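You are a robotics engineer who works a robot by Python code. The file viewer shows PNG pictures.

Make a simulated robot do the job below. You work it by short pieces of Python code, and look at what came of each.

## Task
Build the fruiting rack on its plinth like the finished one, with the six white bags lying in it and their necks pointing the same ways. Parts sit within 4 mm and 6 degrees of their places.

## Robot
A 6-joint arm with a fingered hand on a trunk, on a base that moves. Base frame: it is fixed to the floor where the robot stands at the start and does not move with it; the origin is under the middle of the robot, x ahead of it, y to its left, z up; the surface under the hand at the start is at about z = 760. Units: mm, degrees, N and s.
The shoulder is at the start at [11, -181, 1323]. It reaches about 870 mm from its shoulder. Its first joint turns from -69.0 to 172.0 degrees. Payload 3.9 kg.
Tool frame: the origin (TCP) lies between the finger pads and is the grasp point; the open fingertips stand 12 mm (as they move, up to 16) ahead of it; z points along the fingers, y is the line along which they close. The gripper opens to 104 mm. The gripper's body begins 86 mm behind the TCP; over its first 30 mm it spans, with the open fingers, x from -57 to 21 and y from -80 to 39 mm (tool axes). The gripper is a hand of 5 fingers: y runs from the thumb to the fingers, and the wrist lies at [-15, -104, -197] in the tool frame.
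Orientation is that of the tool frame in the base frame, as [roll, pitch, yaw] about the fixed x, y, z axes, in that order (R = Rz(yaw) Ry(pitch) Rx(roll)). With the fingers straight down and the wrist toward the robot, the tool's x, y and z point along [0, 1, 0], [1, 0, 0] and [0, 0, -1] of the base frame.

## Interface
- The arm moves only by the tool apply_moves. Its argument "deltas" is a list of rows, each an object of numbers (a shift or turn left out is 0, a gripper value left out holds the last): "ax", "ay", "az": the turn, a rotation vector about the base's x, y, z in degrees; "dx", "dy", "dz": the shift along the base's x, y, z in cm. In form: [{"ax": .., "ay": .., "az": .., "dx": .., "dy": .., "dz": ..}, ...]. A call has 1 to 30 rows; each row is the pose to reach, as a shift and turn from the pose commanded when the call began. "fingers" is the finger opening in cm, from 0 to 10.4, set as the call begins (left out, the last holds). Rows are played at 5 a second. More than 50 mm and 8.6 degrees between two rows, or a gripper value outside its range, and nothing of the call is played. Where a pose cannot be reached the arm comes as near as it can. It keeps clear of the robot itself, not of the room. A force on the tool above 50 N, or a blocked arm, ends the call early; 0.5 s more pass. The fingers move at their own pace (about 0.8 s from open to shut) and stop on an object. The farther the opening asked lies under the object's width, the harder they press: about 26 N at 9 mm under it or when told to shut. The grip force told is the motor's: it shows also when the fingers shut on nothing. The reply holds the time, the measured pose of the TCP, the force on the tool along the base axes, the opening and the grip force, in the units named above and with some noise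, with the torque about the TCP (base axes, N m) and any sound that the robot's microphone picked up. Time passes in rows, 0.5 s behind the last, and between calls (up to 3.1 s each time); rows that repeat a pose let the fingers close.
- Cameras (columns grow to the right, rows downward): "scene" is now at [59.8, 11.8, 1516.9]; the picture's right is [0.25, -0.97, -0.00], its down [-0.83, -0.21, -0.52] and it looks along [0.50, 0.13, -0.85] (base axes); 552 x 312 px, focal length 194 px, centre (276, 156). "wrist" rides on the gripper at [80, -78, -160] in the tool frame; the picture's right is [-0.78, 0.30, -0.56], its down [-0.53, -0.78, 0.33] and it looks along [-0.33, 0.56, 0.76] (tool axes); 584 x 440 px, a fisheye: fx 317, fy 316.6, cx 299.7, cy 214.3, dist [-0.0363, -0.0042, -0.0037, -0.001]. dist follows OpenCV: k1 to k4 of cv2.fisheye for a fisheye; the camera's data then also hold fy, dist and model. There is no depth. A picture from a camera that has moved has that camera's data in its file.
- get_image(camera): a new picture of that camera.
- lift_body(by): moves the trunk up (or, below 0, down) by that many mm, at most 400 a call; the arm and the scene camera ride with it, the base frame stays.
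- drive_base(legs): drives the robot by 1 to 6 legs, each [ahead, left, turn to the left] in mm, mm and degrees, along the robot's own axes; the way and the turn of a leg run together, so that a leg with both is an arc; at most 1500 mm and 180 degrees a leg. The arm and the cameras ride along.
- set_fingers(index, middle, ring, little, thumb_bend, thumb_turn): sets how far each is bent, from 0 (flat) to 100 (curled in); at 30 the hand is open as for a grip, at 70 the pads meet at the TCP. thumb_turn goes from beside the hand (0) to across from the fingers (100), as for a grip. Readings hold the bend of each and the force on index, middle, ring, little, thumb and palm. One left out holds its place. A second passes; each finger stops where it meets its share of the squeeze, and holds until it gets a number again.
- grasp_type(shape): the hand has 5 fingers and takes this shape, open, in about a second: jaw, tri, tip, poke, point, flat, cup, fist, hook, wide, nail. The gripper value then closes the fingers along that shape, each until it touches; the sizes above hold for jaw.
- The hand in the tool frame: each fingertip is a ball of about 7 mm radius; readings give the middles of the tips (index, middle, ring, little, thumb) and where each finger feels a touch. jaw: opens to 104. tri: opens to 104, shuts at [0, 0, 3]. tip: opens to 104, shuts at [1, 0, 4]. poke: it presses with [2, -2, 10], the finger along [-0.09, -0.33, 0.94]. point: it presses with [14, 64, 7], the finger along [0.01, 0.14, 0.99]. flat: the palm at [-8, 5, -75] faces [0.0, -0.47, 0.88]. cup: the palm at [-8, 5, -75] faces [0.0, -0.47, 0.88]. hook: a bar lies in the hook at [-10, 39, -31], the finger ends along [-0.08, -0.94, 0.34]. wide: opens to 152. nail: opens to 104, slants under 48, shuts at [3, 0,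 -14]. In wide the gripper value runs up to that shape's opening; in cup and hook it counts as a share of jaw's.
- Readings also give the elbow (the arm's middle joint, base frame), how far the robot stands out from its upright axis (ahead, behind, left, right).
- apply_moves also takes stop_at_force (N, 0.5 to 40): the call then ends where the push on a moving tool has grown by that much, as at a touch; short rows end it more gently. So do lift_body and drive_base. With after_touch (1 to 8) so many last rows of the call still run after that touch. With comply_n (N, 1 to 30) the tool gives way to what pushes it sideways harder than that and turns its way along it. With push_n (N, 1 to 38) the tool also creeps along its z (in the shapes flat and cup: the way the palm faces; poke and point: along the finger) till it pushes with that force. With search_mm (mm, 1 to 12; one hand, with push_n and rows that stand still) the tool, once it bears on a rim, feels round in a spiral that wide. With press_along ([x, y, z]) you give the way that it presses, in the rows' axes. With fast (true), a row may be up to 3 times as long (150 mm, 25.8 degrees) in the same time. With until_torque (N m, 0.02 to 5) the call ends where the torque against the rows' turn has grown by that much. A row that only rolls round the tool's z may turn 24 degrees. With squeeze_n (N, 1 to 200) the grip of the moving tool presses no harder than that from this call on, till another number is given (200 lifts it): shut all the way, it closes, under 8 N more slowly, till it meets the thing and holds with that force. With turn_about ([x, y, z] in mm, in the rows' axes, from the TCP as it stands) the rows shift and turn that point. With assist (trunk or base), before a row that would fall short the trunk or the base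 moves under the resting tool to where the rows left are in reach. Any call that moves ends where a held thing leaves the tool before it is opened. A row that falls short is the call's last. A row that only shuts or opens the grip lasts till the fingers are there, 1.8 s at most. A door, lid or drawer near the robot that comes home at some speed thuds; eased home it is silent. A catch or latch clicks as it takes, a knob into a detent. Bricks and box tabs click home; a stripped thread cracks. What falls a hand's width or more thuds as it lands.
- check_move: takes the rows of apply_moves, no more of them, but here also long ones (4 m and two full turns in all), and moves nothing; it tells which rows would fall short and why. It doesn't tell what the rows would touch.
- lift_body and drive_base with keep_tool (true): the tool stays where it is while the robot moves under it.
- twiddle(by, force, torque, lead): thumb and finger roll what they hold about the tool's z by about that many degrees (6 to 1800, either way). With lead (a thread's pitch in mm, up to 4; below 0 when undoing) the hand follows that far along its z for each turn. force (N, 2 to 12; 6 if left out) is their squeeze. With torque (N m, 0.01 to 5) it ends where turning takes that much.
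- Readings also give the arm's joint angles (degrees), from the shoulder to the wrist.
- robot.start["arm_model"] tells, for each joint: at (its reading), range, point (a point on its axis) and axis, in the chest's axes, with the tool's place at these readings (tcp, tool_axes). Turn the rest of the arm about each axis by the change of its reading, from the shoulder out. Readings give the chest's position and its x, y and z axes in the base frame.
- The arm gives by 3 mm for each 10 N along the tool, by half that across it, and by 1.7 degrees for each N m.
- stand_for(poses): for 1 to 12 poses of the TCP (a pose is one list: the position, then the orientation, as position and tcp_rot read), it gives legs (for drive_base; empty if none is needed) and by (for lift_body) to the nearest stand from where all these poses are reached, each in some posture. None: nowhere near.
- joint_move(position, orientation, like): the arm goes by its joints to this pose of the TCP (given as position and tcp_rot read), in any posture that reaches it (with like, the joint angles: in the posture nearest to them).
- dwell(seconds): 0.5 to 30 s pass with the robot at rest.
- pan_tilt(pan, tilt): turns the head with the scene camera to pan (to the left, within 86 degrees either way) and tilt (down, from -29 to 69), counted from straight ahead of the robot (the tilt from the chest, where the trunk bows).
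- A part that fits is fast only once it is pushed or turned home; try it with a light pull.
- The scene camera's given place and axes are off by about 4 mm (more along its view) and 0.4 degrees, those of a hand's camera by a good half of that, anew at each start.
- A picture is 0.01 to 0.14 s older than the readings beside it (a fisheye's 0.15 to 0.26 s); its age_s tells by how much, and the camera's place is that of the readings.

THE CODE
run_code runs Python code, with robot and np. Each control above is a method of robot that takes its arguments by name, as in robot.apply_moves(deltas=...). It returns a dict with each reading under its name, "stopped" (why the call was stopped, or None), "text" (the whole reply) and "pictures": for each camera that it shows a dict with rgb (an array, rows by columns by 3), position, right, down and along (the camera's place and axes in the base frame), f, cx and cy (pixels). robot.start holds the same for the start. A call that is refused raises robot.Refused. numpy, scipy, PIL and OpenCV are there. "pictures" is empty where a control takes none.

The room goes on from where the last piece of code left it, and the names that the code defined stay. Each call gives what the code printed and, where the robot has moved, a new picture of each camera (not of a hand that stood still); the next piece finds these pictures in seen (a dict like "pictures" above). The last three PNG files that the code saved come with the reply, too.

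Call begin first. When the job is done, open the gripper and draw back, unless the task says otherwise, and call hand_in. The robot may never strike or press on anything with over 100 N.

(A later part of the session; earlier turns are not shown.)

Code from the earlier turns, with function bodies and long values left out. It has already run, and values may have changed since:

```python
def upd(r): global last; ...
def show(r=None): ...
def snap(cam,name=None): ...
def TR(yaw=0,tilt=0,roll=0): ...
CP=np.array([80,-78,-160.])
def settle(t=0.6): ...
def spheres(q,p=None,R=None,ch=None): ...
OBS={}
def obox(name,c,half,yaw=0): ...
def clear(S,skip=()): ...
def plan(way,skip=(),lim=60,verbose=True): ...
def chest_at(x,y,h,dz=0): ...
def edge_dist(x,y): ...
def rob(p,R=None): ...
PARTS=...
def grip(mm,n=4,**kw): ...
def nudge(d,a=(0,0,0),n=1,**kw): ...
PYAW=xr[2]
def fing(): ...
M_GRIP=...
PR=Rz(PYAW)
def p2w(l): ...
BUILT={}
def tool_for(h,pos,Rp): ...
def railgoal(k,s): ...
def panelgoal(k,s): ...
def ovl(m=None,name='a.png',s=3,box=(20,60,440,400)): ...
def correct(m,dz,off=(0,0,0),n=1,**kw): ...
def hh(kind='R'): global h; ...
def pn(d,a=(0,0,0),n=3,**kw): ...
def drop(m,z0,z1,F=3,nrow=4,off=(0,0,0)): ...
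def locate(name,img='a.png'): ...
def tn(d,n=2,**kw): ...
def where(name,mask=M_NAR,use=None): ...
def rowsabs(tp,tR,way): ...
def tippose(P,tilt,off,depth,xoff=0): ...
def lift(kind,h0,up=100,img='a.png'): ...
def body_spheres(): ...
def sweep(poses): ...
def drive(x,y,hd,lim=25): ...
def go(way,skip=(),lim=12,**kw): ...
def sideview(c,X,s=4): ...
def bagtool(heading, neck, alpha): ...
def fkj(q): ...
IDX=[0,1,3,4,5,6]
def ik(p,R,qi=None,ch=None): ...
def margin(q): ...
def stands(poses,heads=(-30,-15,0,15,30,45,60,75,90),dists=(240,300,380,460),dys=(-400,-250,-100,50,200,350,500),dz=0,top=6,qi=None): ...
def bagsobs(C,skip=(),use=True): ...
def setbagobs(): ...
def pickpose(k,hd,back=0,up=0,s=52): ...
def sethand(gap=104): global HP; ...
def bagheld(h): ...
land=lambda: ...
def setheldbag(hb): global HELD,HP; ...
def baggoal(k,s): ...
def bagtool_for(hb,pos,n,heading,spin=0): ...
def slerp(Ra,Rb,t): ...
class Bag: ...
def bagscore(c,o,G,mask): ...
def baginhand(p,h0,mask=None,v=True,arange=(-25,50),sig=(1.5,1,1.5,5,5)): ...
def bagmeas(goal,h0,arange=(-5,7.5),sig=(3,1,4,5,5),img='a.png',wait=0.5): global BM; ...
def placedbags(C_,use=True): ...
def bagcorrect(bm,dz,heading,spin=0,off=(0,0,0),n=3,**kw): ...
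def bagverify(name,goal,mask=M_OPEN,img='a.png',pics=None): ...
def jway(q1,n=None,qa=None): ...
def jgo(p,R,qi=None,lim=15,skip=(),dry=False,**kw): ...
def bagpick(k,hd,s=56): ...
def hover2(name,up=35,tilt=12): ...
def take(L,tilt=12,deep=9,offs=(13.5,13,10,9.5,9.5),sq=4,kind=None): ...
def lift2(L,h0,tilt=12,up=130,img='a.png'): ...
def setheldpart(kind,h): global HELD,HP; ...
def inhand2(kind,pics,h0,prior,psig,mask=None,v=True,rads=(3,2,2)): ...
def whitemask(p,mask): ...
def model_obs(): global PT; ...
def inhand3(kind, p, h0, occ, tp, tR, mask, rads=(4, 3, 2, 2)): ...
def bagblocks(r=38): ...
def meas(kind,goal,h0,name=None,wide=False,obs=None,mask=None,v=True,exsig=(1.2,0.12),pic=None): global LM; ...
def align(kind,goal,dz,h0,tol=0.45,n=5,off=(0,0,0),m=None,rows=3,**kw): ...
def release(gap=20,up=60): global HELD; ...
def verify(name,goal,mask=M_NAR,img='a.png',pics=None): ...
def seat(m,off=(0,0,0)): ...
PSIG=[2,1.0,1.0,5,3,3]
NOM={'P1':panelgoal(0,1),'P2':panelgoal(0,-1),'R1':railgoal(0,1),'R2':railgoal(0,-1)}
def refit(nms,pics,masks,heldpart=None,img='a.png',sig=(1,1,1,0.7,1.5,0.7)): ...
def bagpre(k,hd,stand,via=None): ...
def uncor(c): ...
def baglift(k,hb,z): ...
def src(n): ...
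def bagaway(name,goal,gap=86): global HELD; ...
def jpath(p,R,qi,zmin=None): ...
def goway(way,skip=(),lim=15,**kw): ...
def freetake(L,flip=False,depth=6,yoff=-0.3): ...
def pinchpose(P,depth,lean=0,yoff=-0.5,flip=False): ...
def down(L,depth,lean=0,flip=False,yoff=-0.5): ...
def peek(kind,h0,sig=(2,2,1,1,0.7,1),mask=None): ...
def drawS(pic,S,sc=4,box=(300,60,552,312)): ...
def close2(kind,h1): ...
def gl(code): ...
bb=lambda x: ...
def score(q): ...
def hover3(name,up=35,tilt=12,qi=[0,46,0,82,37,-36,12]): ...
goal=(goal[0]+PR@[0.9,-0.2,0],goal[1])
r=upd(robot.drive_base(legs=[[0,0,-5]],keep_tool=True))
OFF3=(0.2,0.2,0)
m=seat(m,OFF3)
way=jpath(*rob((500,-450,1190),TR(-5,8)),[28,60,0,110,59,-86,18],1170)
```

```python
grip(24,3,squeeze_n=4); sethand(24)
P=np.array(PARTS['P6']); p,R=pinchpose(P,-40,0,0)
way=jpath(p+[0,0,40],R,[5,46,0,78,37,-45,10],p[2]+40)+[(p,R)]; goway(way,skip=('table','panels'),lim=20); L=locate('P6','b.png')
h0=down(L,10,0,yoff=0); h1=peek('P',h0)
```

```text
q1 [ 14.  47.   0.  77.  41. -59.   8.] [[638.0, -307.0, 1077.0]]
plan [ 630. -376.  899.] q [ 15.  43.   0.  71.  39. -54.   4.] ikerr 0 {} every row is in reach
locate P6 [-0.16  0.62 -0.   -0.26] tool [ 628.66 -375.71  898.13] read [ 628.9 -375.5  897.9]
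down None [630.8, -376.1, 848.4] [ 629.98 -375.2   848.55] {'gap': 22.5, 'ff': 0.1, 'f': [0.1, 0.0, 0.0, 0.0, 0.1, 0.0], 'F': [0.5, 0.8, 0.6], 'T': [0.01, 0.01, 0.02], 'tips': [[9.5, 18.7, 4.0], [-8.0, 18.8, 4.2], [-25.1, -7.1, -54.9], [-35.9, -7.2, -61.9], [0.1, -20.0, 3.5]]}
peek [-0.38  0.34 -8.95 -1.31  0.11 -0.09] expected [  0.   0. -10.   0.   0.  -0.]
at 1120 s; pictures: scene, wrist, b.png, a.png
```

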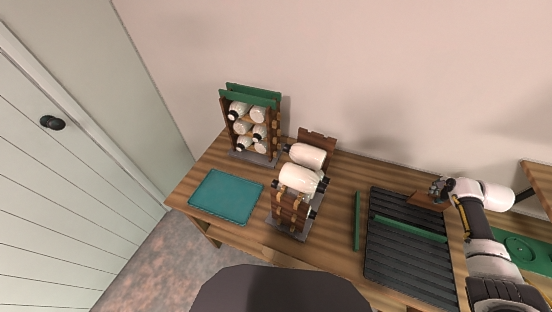

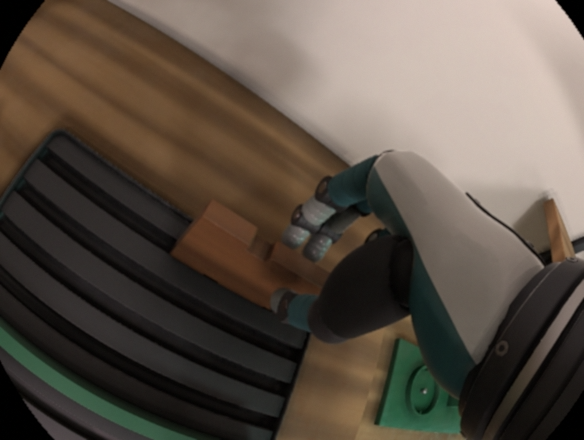

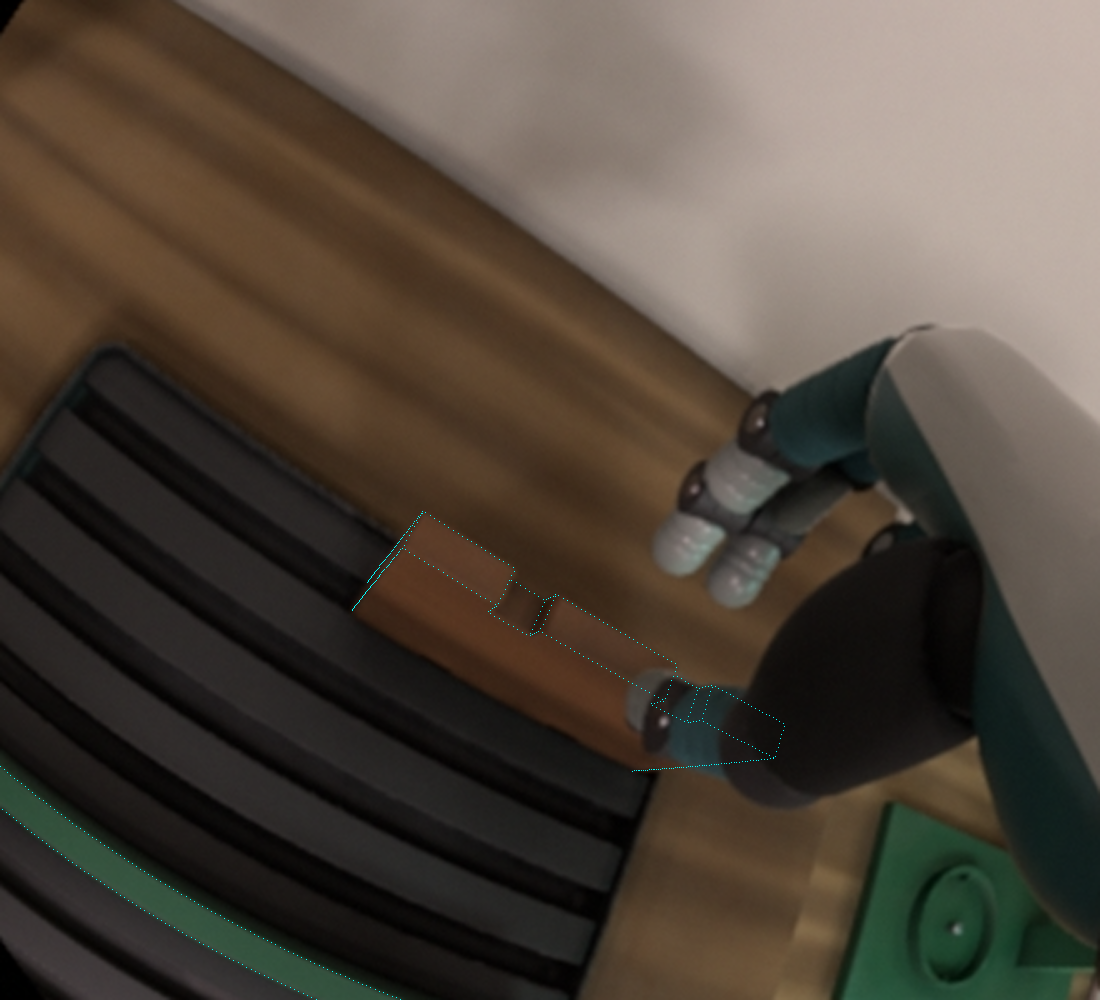

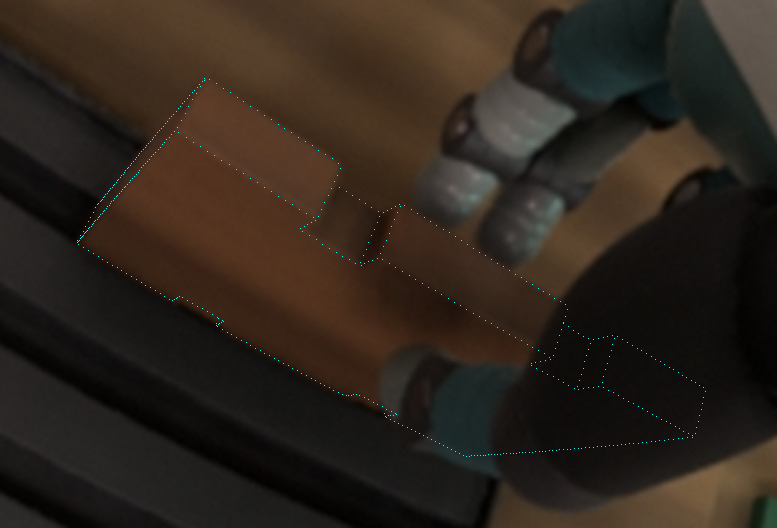

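```python
h1[3]=0; h=close2('P',h1)
nudge((-8,0,120),n=6); h=peek('P',h,sig=(2,2,1,5,1.5,2),mask=M_GRIP); print(fing())
del PARTS['P6']; del OBS['panels']; sethand(12); setheldpart('P',h)
goal=panelgoal(2,-1); goal=(goal[0]+PR@[0.9,-0.3,0],goal[1])
ps=[tool_for(h,goal[0]+[0,0,dz],goal[1]) for dz in (108,0)]
def stands2(ps,heads,xs,ys,qi,top=8,q2max=80):
    out=[]
    for hd in heads:
        for x_ in xs:
            for y_ in ys:
                if edge_dist(x_,y_)<240: continue
                ch=chest_at(x_,y_,hd,0); Q=[]; q=np.array(qi,float)
                for p,R in ps:
                    q,e=ik(p,R,q,ch)
                    if e>1: break
                    Q.append(q)
                else: out.append((min(min(margin(q),(q2max-q[1])*2,abs(q[5])*1.5) for q in Q),(x_,y_,hd),[np.round(q[IDX]).astype(int).tolist() for q in Q]))
    out.sort(key=lambda a:-a[0])
    for o in out[:top]: print(round(o[0]),o[1:])
    return out
o=stands2(ps,(0,10,20,30),range(-480,-200,40),range(380,680,60),[35,60,0,80,50,-80,10])
```

```text
[69.0, 68.0, 95.0, 96.0, 67.0, 100.0] {'gap': 9.5, 'ff': 3.5, 'f': [1.9, 1.9, 0.0, 0.1, 4.0, 0.1], 'F': [-0.4, 0.9, 0.7], 'T': [0.0, 0.01, -0.05], 'tips': [[6.0, 12.0, 2.1], [-10.6, 11.9, 1.6], [-25.1, -7.1, -54.9], [-35.9, -7.2, -61.9], [0.0, -12.2, 3.1]]} [[6.3, 6.9, 1.7], [-11.0, 5.9, 2.2], None, None, [0.1, -6.2, 2.3]]
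peek [-0.68  1.15 -8.6  -0.96 -0.08  0.21] expected [-0.38  0.34 -8.95  0.    0.11 -0.09]
[1.9, 2.0, 0.0, 0.1, 3.9, 0.0]
None {'gap': 9.6, 'ff': 3.5, 'f': [2.0, 1.7, 0.0, 0.0, 3.9, 0.1], 'F': [-0.8, 0.1, -0.8], 'T': [-0.01, 0.04, 0.02], 'tips': [[6.0, 12.0, 2.1], [-10.6, 11.9, 1.6], [-25.1, -7.1, -54.9], [-35.9, -7.2, -61.9], [-0.6, -11.9, 3.1]]}
peek [-0.81  1.06 -8.25 -0.42  0.25  0.75] expected [-0.68  1.15 -8.6  -0.96 -0.08  0.21]
peek [-0.56  1.38 -8.85 -0.5  -0.06  0.05] expected [-0.81  1.06 -8.25 -0.42  0.25  0.75]
{'gap': 9.6, 'ff': 3.8, 'f': [1.9, 1.7, 0.0, 0.1, 3.8, 0.1], 'F': [0.1, 0.0, -0.3], 'T': [0.02, -0.01, 0.0], 'tips': [[6.0, 12.0, 2.1], [-10.6, 11.9, 1.6], [-25.1, -7.1, -54.9], [-35.9, -7.2, -61.9], [-0.6, -11.9, 3.1]]}
29 ((-480, 440, 30), [[64, 51, 51, 27, -85, -5], [46, 52, 54, 36, -73, 0]])
29 ((-360, 620, 20), [[56, 62, 54, 46, -86, -16], [34, 65, 57, 59, -70, -11]])
28 ((-400, 560, 20), [[63, 53, 53, 35, -87, -13], [44, 54, 56, 45, -74, -9]])
27 ((-440, 440, 30), [[44, 61, 72, 43, -88, 9], [25, 63, 74, 49, -71, 15]])
27 ((-440, 500, 30), [[49, 64, 61, 45, -85, -1], [26, 67, 64, 55, -68, 5]])
26 ((-400, 500, 10), [[69, 32, 53, 22, -89, -11], [55, 33, 56, 26, -78, -10]])
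26 ((-480, 380, 30), [[60, 46, 60, 25, -89, 3], [44, 47, 63, 31, -77, 7]])
26 ((-360, 560, 20), [[42, 65, 72, 53, -87, 0], [22, 67, 74, 60, -69, 4]])
at 1127 s; pictures: scene, wrist, a.png
```

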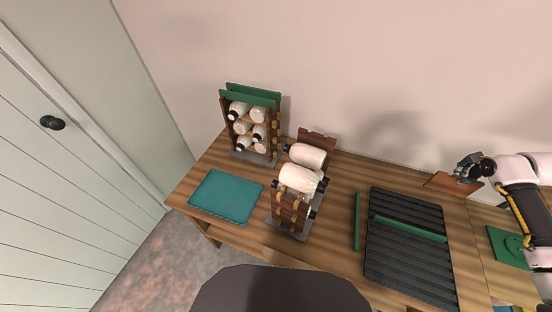

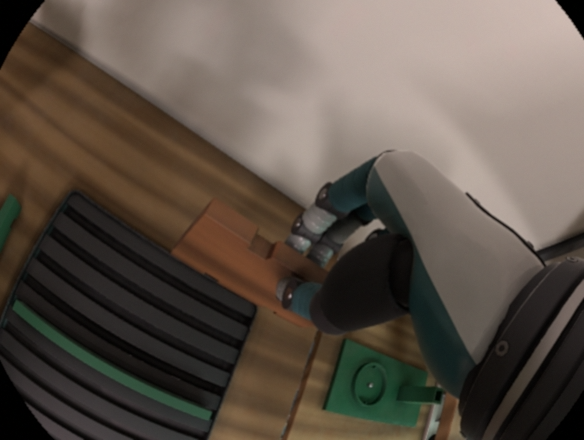

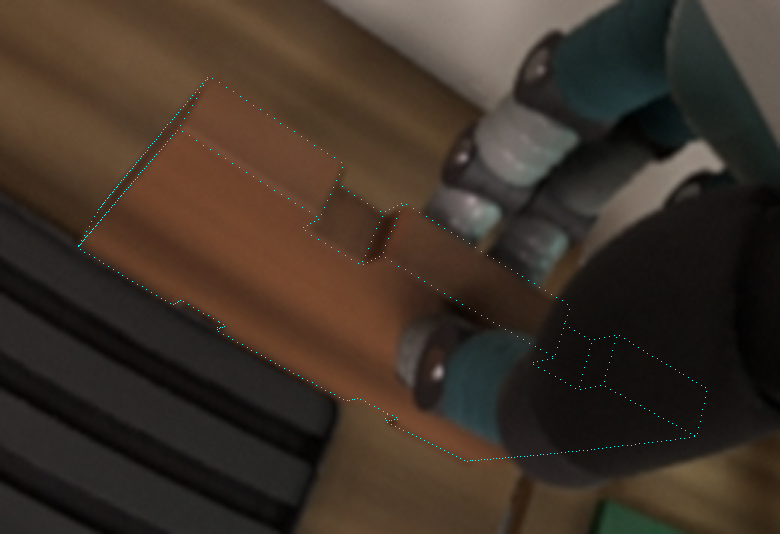

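```python
h=np.array([-0.2,0.6,-9.8,-0.4,0.0,0.3]); HPR=h.copy()
way=jpath(*rob((490,-450,1205),TR(0,3)),[28,62,0,110,59,-86,18],985); goway(way,lim=30)
drive(-385,545,21); show()
ph,Rh=tool_for(h,goal[0]+[0,0,108],goal[1])
way=jpath(ph,Rh,[50,60,0,62,45,-87,-5],ph[2]); goway(way,lim=20)
m=meas('P',goal,h); ovl(); show()
```

```text
q1 [ 33.  56.   0. 108.  56. -93.  15.] [[621.0, -304.0, 1100.0]]
plan [ 588. -260. 1205.] q [ 33.  56.   0. 108.  56. -93.  15.] ikerr 0 {} every row is in reach
drive clearance [44, 44]
base [-385.4  539.5   21.3]
t 1134.4 pos [234.3, 297.9, 1204.2] rot [177.0, 0.1, 111.1] F [0.6, 0.1, -0.5] T [-0.01, 0.03, 0.0] gap 9.6 ff 3.6 [2.0, 1.8, 0.1, 0.0, 3.8, 0.0] stop None
   q [32.8, 56.4, 0.0, 108.8, 55.6, -93.2, 15.4] elbow [-95.6, 163.7, 1195.7] base [-385.4, 539.5, 21.3] trunk [-436.0, 21.0]
q1 [ 47.  59.   0.  68.  46. -87.  -2.] [[268.0, 229.0, 1210.0], [290.0, 87.0, 1192.0]]
plan [ 290.   87. 1192.] q [ 47.  59.   0.  68.  46. -87.  -2.] ikerr 0 {'builtB2': (33, 20)} every row is in reach
h [-0.7   0.55 -9.52 -0.72 -0.01  1.24] | err ends [ -0.26   0.52 108.02] [ -1.08   0.52 107.8 ] rot [ 0.23 -0.56 -0.85] F [0.1, -0.1, -1.2] cam shift [-0.68  1.07 -0.43]
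t 1137.8 pos [289.6, 86.4, 1192.6] rot [-180.0, -0.2, 91.2] F [0.1, -0.1, -1.2] T [0.0, 0.04, 0.04] gap 9.6 ff 3.8 [2.0, 1.8, 0.0, 0.0, 3.6, 0.0] stop None
   q [44.9, 61.1, 0.0, 71.4, 48.4, -87.0, 0.2] elbow [-81.3, 150.6, 1241.0] base [-385.4, 539.5, 21.3] trunk [-436.0, 21.0]
at 1138 s; pictures: scene, wrist, a.png
```

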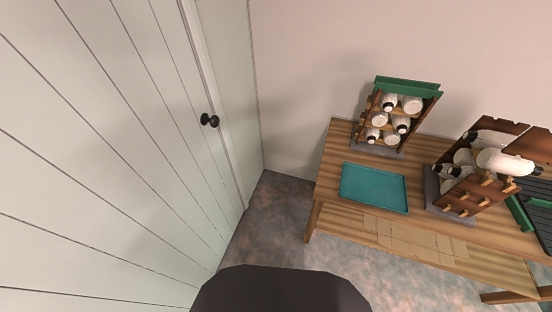

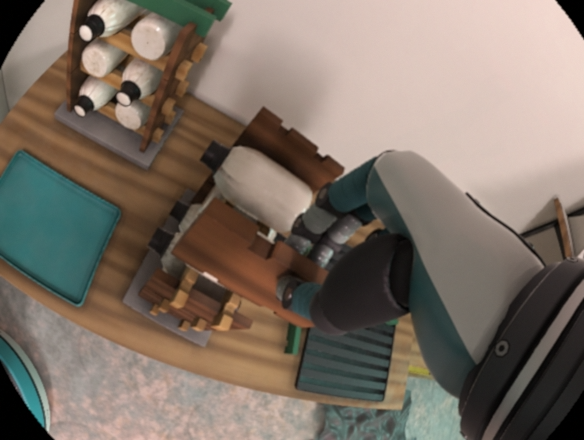

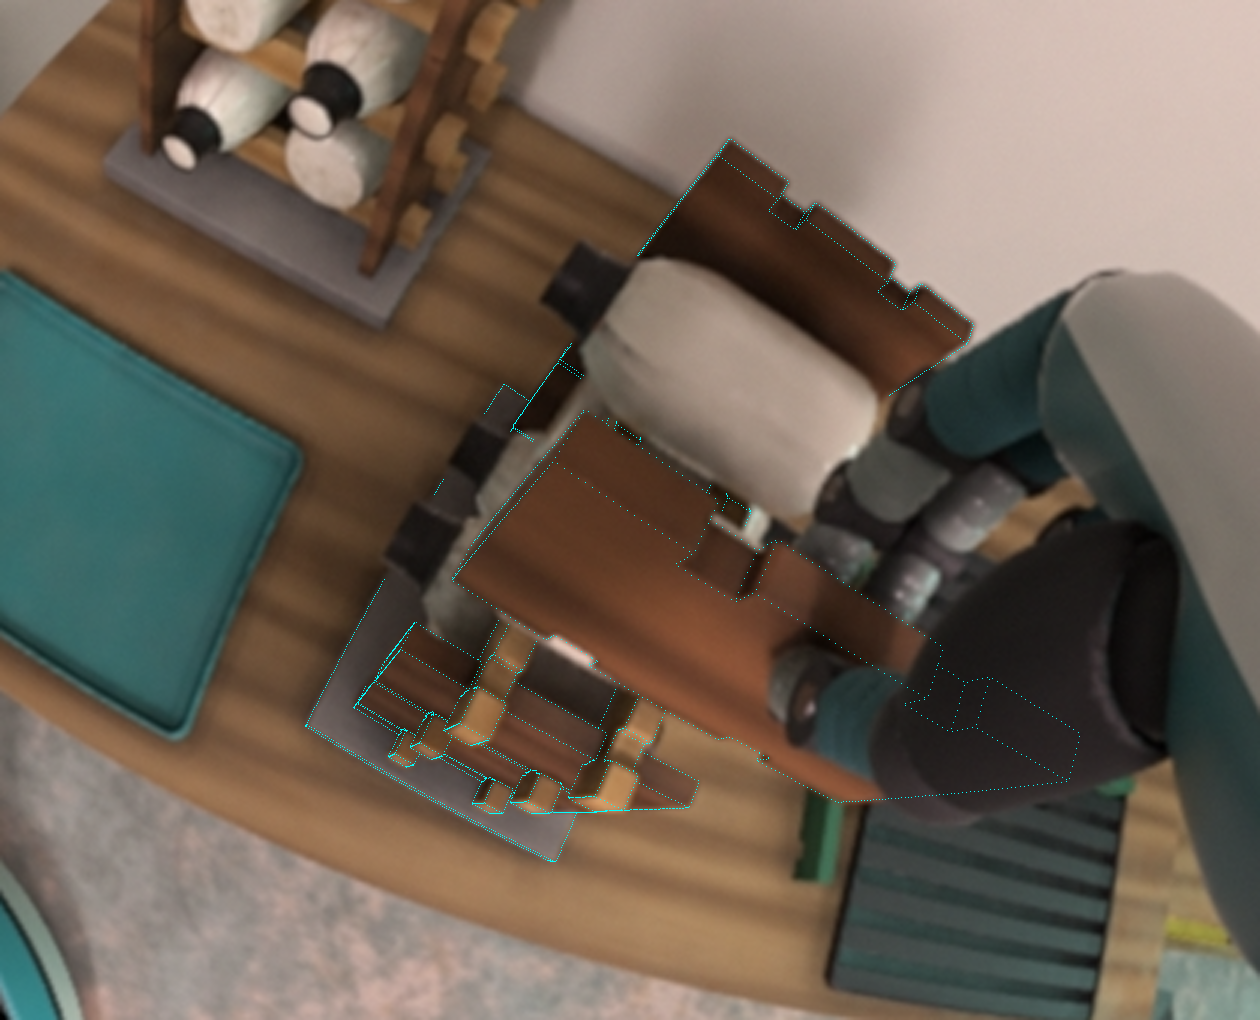

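```python
OFF3=(0.1,0.1,0)
correct(m,22,OFF3,n=5,stop_at_force=3); m=align('P',goal,21,m['h'],tol=0.9,n=3,off=OFF3); m=seat(m,OFF3); ovl()
```

```text
h [-0.64  0.55 -9.57 -0.77 -0.16  1.09] | err ends [ 1.22 -0.85 21.82] [ 1.12 -0.84 22.21] rot [-0.4  -0.22 -0.1 ] F [0.4, 0.1, -0.6] cam shift [ 0.14  0.57 -0.88]
h [  1.01   0.03 -10.69  -1.03   0.48   0.7 ] | err ends [ 0.41  3.15 21.9 ] [ 0.68  3.15 21.21] rot [ 0.71 -0.18  0.27] F [0.3, -0.3, -1.3] cam shift [-0.45  0.56 -0.56]
h [-0.63  0.46 -9.77 -0.82 -0.04  1.11] | err ends [ 0.   -1.81 20.24] [-0.14 -1.81 20.8 ] rot [-0.57  0.36 -0.15] F [-0.1, -0.1, -1.6] cam shift [-0.3  -0.19  0.84]
h [-0.61  0.51 -9.68 -0.82 -0.14  1.12] | err ends [-0.37 -1.39 20.85] [-0.49 -1.39 20.81] rot [ 0.04  0.26 -0.13] F [0.6, -0.6, -1.1] cam shift [-0.34  0.86 -0.66]
drop: free []
h [  1.01   0.03 -10.78  -0.95   0.32   0.68] | err ends [ 0.16  3.15 12.15] [ 0.45  3.15 11.85] rot [ 0.3  -0.52  0.3 ] F [-0.5, 0.1, -1.3] cam shift [-0.06  0.85 -1.  ]
not in
at 1148 s; pictures: scene, wrist, a.png
```

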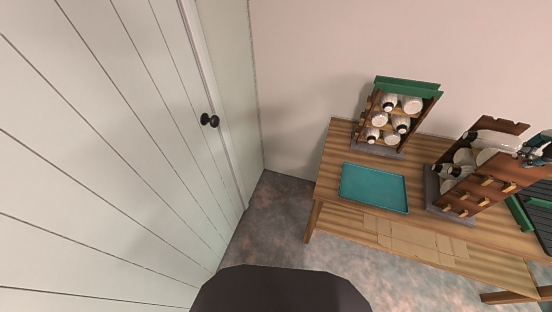

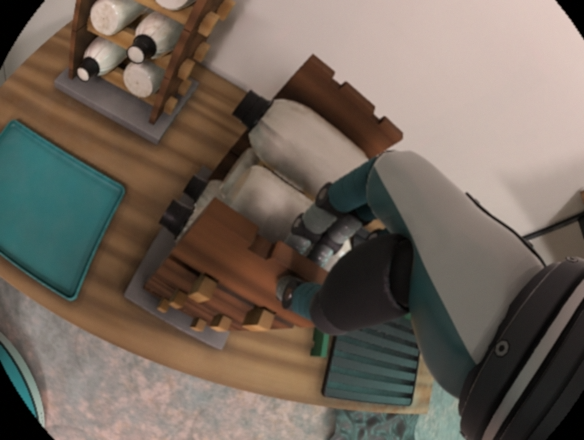

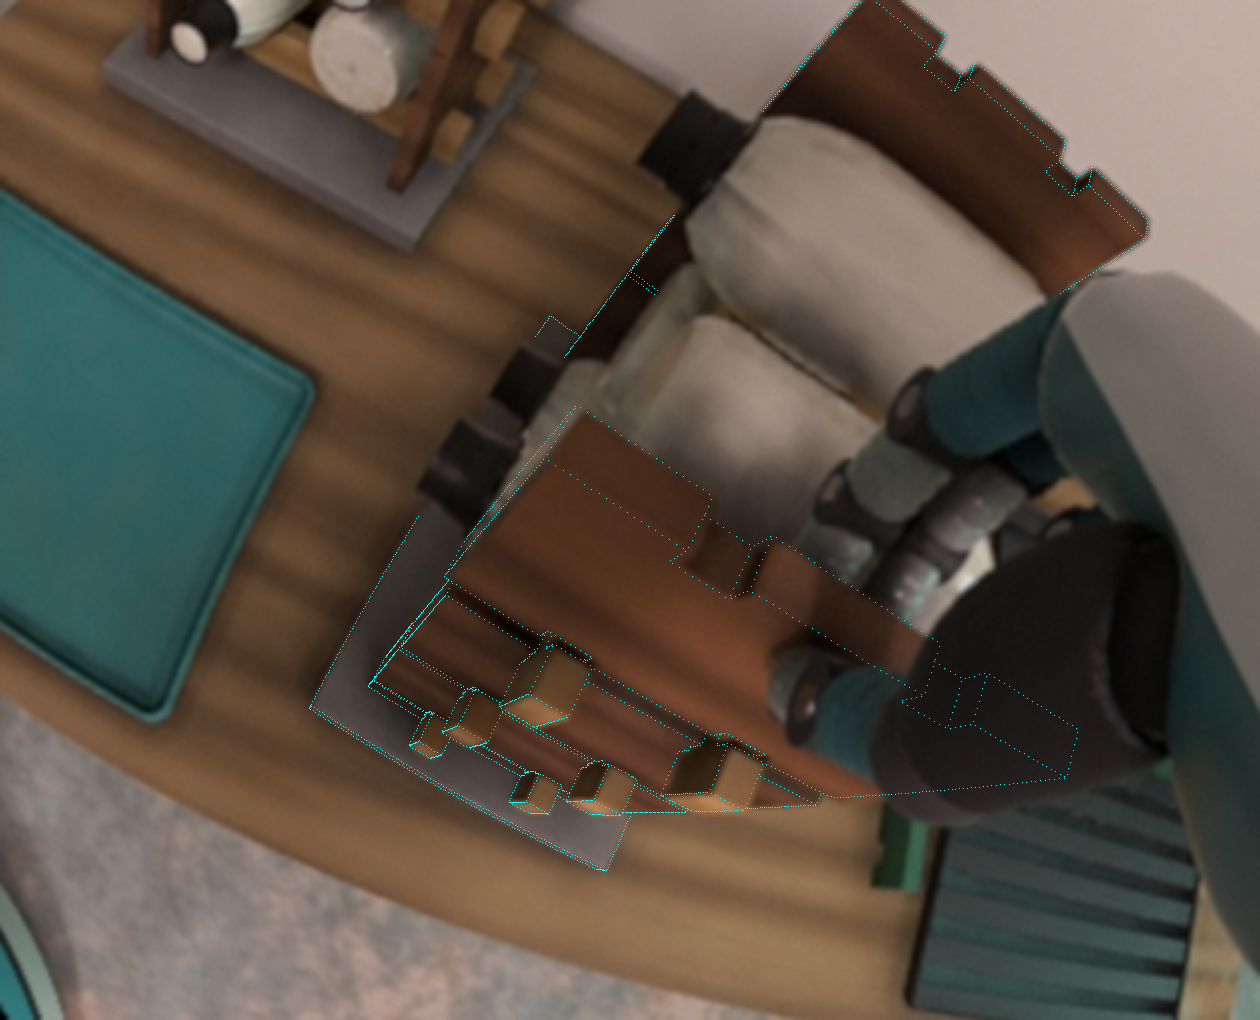

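```python
hfix=np.array([-0.62,0.52,-9.65,-0.8,-0.1,1.12]); HPR=hfix.copy(); PSIG_=list(PSIG); PSIG=[0.1,0.2,0.2,0.5,0.3,0.2]
m=meas('P',goal,hfix); ovl()
```

```text
h [-0.64  0.55 -9.68 -0.75 -0.21  1.06] | err ends [ 0.61  0.65 10.8 ] [ 0.54  0.65 11.02] rot [-0.23 -0.33 -0.07] F [-1.1, 0.1, -0.5] cam shift [ 0.09  0.82 -1.08]
at 1149 s; pictures: scene, wrist, a.png
```

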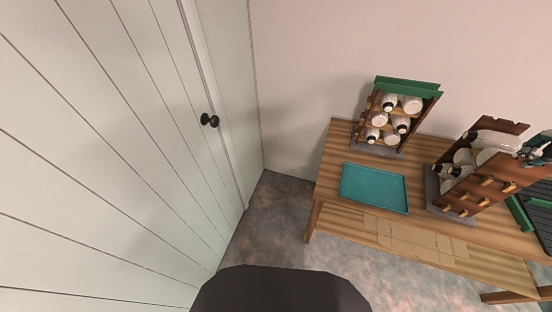

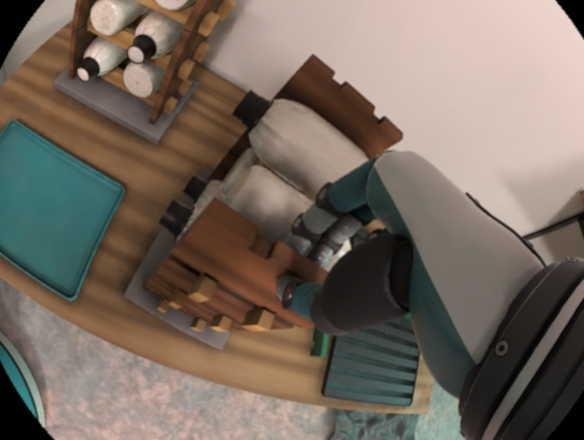

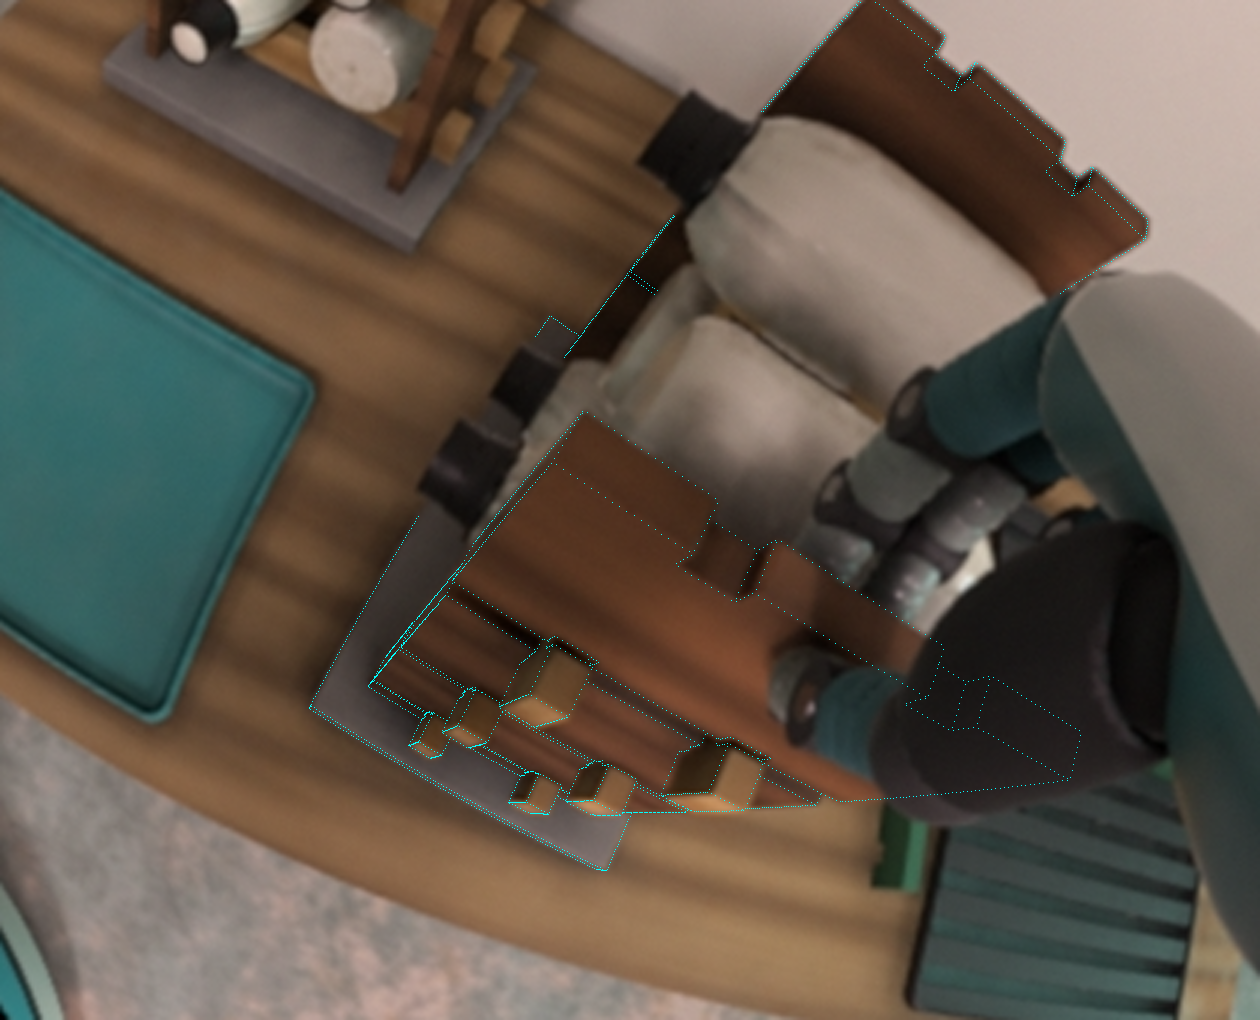

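```python
drop(m,10.5,-2.5,nrow=5,F=2.5,off=OFF3); PSIG=[0.3,0.5,0.5,2,1,0.5]; m=meas('P',goal,m['h'])
if m['E'][:,2].max()<5:
    pn((0,0,-(max(m['E'][:,2].mean(),0)+1.0)),n=3); m=meas('P',goal,m['h'])
PSIG=PSIG_; ovl(); print(fing())
```

```text
drop: stopped in row 6: the force on the tool  []
h [-0.69  0.49 -9.52 -2.14  1.19  0.63] | err ends [1.42 2.16 0.31] [ 2.06  2.18 -0.98] rot [ 1.32 -1.19  0.65] F [-0.6, -0.9, 0.2] cam shift [-0.71 -0.23 -0.41]
h [-0.69  0.57 -9.45 -2.26  1.39  0.66] | err ends [1.54 2.55 0.19] [ 2.15  2.57 -1.26] rot [ 1.49 -1.31  0.61] F [0.6, -0.3, 1.7] cam shift [-0.69 -0.23 -0.34]
{'gap': 9.5, 'ff': 4.0, 'f': [2.1, 2.0, 0.0, 0.0, 4.0, 0.0], 'F': [0.6, -0.3, 1.7], 'T': [0.0, -0.01, -0.01], 'tips': [[6.0, 12.0, 2.1], [-12.3, 10.4, 1.7], [-25.1, -7.1, -54.9], [-35.9, -7.2, -61.9], [-0.6, -11.9, 3.1]]}
at 1152 s; pictures: scene, wrist, a.png
```

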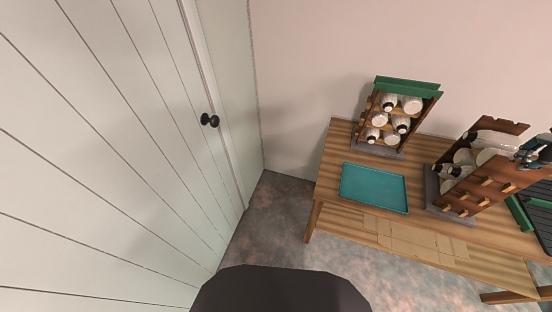

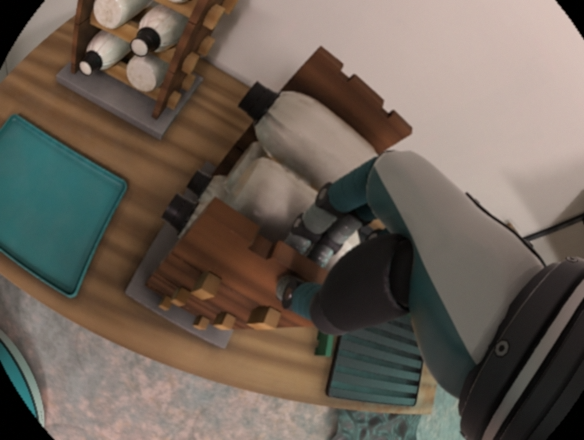

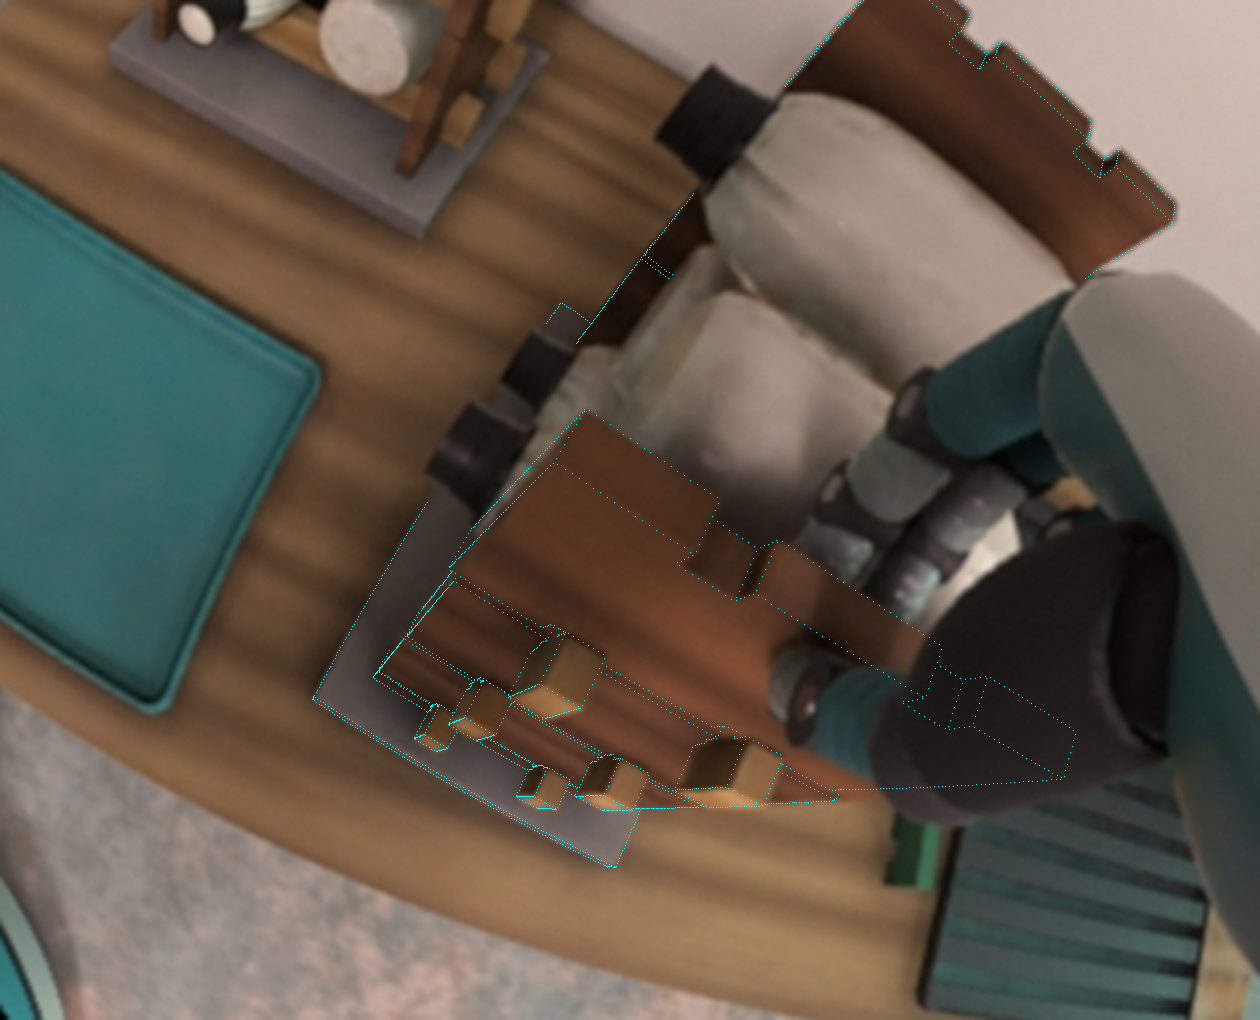

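```python
release(); BUILT['P6']=NOM['P6']=goal; verify('P6',goal); pv8=snap('wrist')
obox('builtP2',p2w([0,0,264]),[107,65,48],PYAW)
for s in (1,-1):
  for lean in (0,15):
    g=railgoal(3,s); hg=np.array([-4.3*lean/15,0.5,-12.5,0,lean,2.]); ps=[tool_for(hg,g[0]+[0,0,dz],g[1]) for dz in (50,0)]; print(s,lean,ps[0][0])
    stands2(ps,(20,30,40,50,60,70,80),range(-340,-60,40),range(-400,400,70),[25,60,0,95,70,-80,-30],top=4)
```

```text
{'gap': 20.0, 'ff': 0.0, 'f': [0.0, 0.0, 0.0, 0.0, 0.0, 0.0], 'F': [0.3, 0.6, -0.3], 'T': [0.0, -0.03, 0.0], 'tips': [[7.9, 16.5, 3.2], [-9.4, 16.4, 3.9], [-25.1, -7.1, -54.9], [-35.9, -7.2, -61.9], [0.6, -18.3, 3.1]]}
verify P6 [-2.38  1.87  5.02  0.05 -1.63 -0.11]
1 0 [ 389.83  115.65 1149.28]
30 ((-220, -260, 80), [[29, 65, 89, 73, -83, -12], [22, 65, 89, 73, -75, -13]])
28 ((-140, -190, 70), [[25, 59, 112, 71, -87, 0], [17, 58, 112, 68, -81, -2]])
27 ((-260, -260, 80), [[39, 60, 77, 68, -88, -22], [31, 61, 77, 70, -81, -23]])
27 ((-180, 20, 50), [[22, 67, 112, 89, -84, -17], [15, 66, 112, 86, -78, -20]])
1 15 [ 388.91  115.55 1148.6 ]
34 ((-300, -260, 80), [[35, 61, 80, 58, -81, -27], [28, 60, 80, 59, -73, -27]])
33 ((-340, -260, 80), [[47, 56, 65, 52, -82, -39], [39, 56, 66, 55, -76, -39]])
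31 ((-300, -50, 60), [[27, 64, 96, 72, -80, -31], [20, 64, 95, 71, -73, -32]])
31 ((-300, -330, 80), [[56, 44, 60, 38, -84, -39], [50, 44, 61, 40, -78, -39]])
-1 0 [ 390.54   59.66 1149.28]
32 ((-140, -330, 80), [[24, 64, 105, 69, -83, 2], [17, 63, 105, 67, -76, 1]])
31 ((-100, -330, 80), [[22, 62, 112, 67, -84, 9], [15, 61, 112, 63, -77, 8]])
31 ((-180, -330, 80), [[28, 62, 96, 70, -84, -5], [21, 62, 96, 69, -77, -6]])
29 ((-220, -120, 60), [[26, 66, 102, 84, -85, -17], [18, 65, 102, 82, -78, -20]])
-1 15 [ 389.63   59.55 1148.6 ]
33 ((-220, -330, 80), [[26, 61, 98, 56, -82, -12], [19, 61, 98, 54, -74, -11]])
33 ((-340, -190, 70), [[33, 63, 81, 67, -81, -36], [26, 63, 81, 68, -73, -36]])
33 ((-260, -330, 80), [[32, 59, 88, 55, -82, -20], [25, 59, 88, 55, -75, -20]])
32 ((-300, -400, 80), [[60, 41, 55, 35, -83, -41], [54, 41, 55, 37, -77, -41]])
at 1157 s; pictures: scene, wrist, a.png
```

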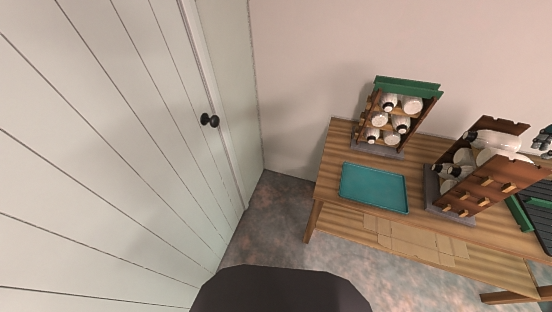

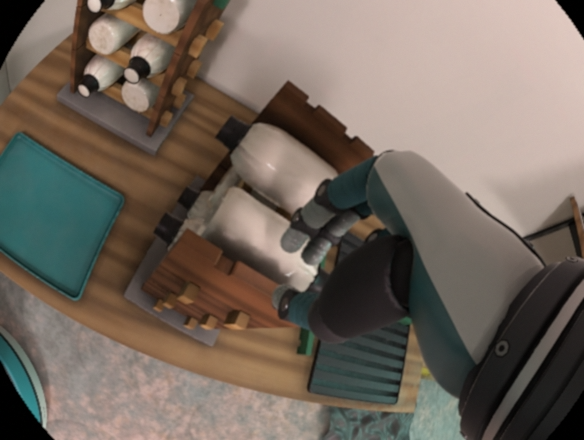

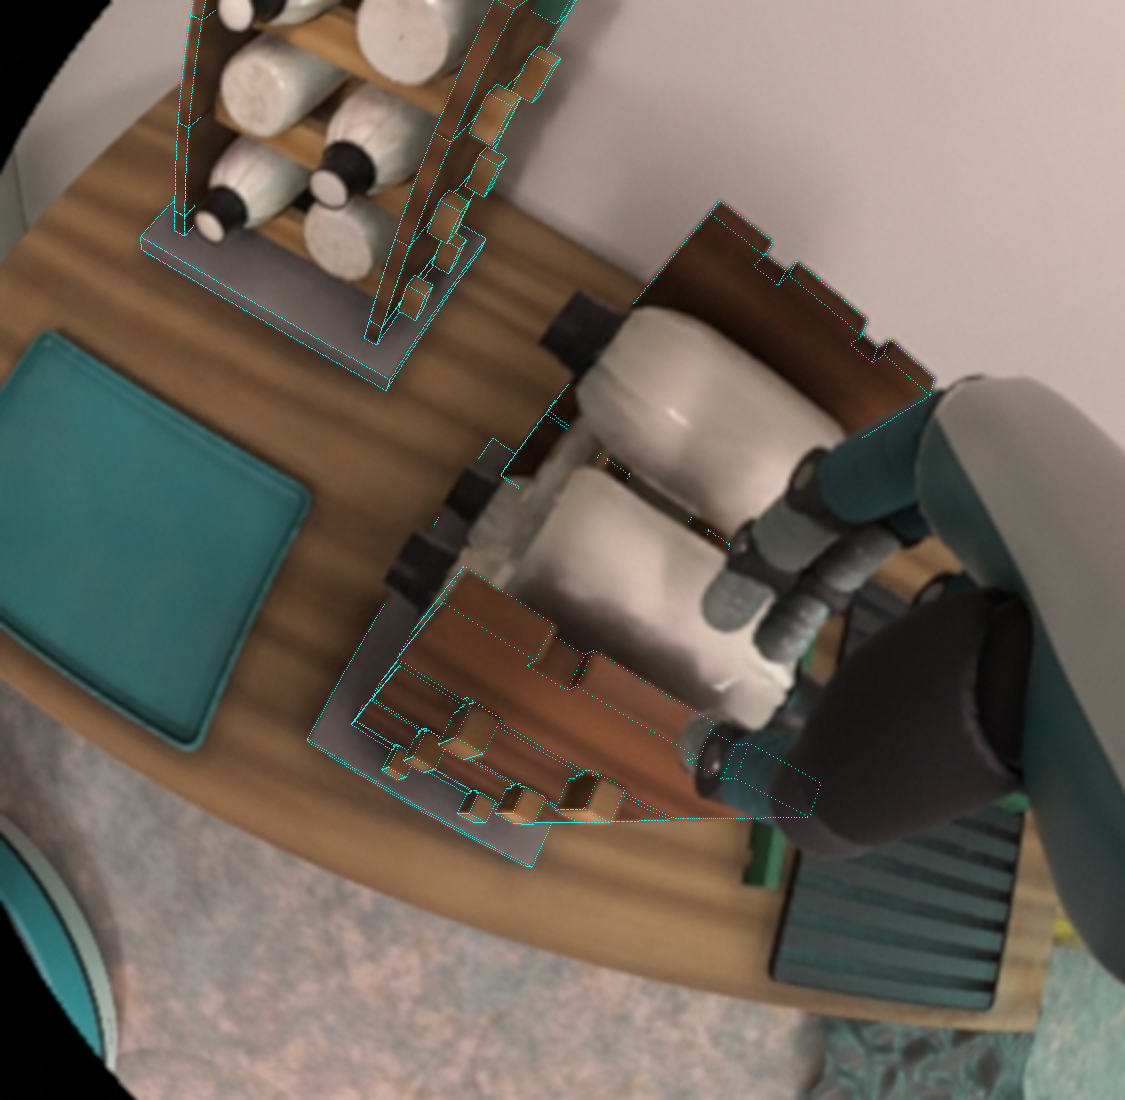

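```python
way=jpath(np.array([170,10,1130.]),TR(-10,30),[10,60,0,100,45,-50,10],1130)
w,em,t=plan(way,lim=90)
goway(way,lim=25); settle(0.7); pv9=snap('wrist'); show()
x=verify('P6',goal,pics=[pv9,pv8])
```

```text
Traceback (most recent call last):
  File "code213", line 1, in <module>
    way=jpath(np.array([170,10,1130.]),TR(-10,30),[10,60,0,100,45,-50,10],1130)
  File "code117", line 2, in jpath
    q1,e=ik(p,R,qi); assert e<1,e
                            ^^^
AssertionError: 129.81392753602557
at 1157 s; pictures: none, as the robot has not moved
```

```python
out=[]
tgt=np.array([284,88,1010.])
for x_ in (120,160,200):
  for y_ in (60,140,220,300):
    for z_ in (1040,1090,1140):
      for hd in (-45,-25,-10,5):
        for tl in (10,25,40):
            R=TR(hd,tl); p=np.array([x_,y_,z_],float); q,e=ik(p,R,[30,50,0,90,45,-70,10])
            if e>1 or margin(q)<20 or q[1]>70 or abs(q[5])<20: continue
            if min(v[0] for v in clear(spheres(q,p,R)).values())<45: continue
            C_=p+R@CP; d=tgt-C_; dt=R.T@d/np.linalg.norm(d)
            el=np.degrees(np.arcsin(-d[2]/np.linalg.norm(d)))
            u=dt@np.array([-0.78,0.30,-0.56]); v=dt@np.array([-0.53,-0.78,0.33]); a=dt@np.array([-0.33,0.56,0.76])
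            th=np.arccos(a); rr=np.hypot(u,v); U,V=299.7+317*th*u/rr,214.3+317*th*v/rr
            if 90<U<260 and 80<V<350: out.append((round(el),round(np.linalg.norm(d)),(x_,y_,z_,hd,tl),(round(U),round(V)),np.round(q[IDX]).astype(int).tolist()))
out.sort(); [print(o) for o in out[:10]];
```

```text
(15, 390, (120, 220, 1040, -45, 40), (246, 186), [-14, 26, 117, -49, -81, 77])
(18, 332, (120, 140, 1040, -45, 40), (200, 172), [-32, 57, 117, -30, -86, 105])
(20, 306, (160, 140, 1040, -45, 40), (219, 196), [-19, 49, 110, -33, -80, 94])
(21, 284, (200, 140, 1040, -45, 40), (241, 223), [-9, 43, 101, -34, -74, 87])
(22, 406, (120, 220, 1090, -45, 40), (223, 216), [-11, 30, 123, -44, -88, 71])
(23, 386, (160, 220, 1090, -45, 40), (239, 238), [-3, 29, 116, -43, -84, 69])
(24, 368, (200, 220, 1090, -45, 40), (258, 263), [4, 27, 108, -43, -80, 67])
(27, 227, (200, 60, 1040, -45, 40), (172, 214), [-25, 65, 98, -22, -70, 109])
(28, 326, (160, 140, 1090, -45, 40), (191, 234), [-25, 65, 117, -20, -89, 102])
(30, 306, (200, 140, 1090, -45, 40), (211, 263), [-9, 50, 108, -27, -81, 85])
at 1157 s; pictures: none, as the robot has not moved
```

```python
way=jpath(np.array([160,220,1100.]),TR(-40,40),[-3,29,0,116,-43,-84,69],1150)+[(np.array([160,220,1070.]),TR(-42,40))]
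goway(way,lim=25); settle(0.7); pv9=snap('wrist'); show()
x=verify('P6',goal,pics=[pv9,pv8])
```

```text
q1 [ -7.  35.   0. 120. -38. -83.  70.] [[283.0, 104.0, 1150.0], [264.0, 139.0, 1150.0], [224.0, 182.0, 1150.0], [160.0, 220.0, 1150.0]]
plan [ 160.  220. 1070.] q [ -7.  30.   0. 115. -43. -80.  72.] ikerr 0 {'builtP2': (40, 0)} every row is in reach
t 1162.5 pos [161.1, 221.6, 1070.6] rot [140.1, 0.1, 47.8] F [-0.1, 0.0, 0.9] T [0.03, -0.03, 0.0] gap 20.0 ff 0.0 [0.1, 0.0, 0.1, 0.0, 0.0, 0.0] stop None
   q [-6.6, 29.2, 0.0, 115.6, -43.2, -80.4, 71.2] elbow [-259.0, 220.1, 1044.5] base [-385.4, 539.5, 21.3] trunk [-436.0, 21.0]
verify P6 [-1.31  1.5   2.45  0.33 -0.17  0.27]
at 1162 s; pictures: scene, wrist, a.png
```

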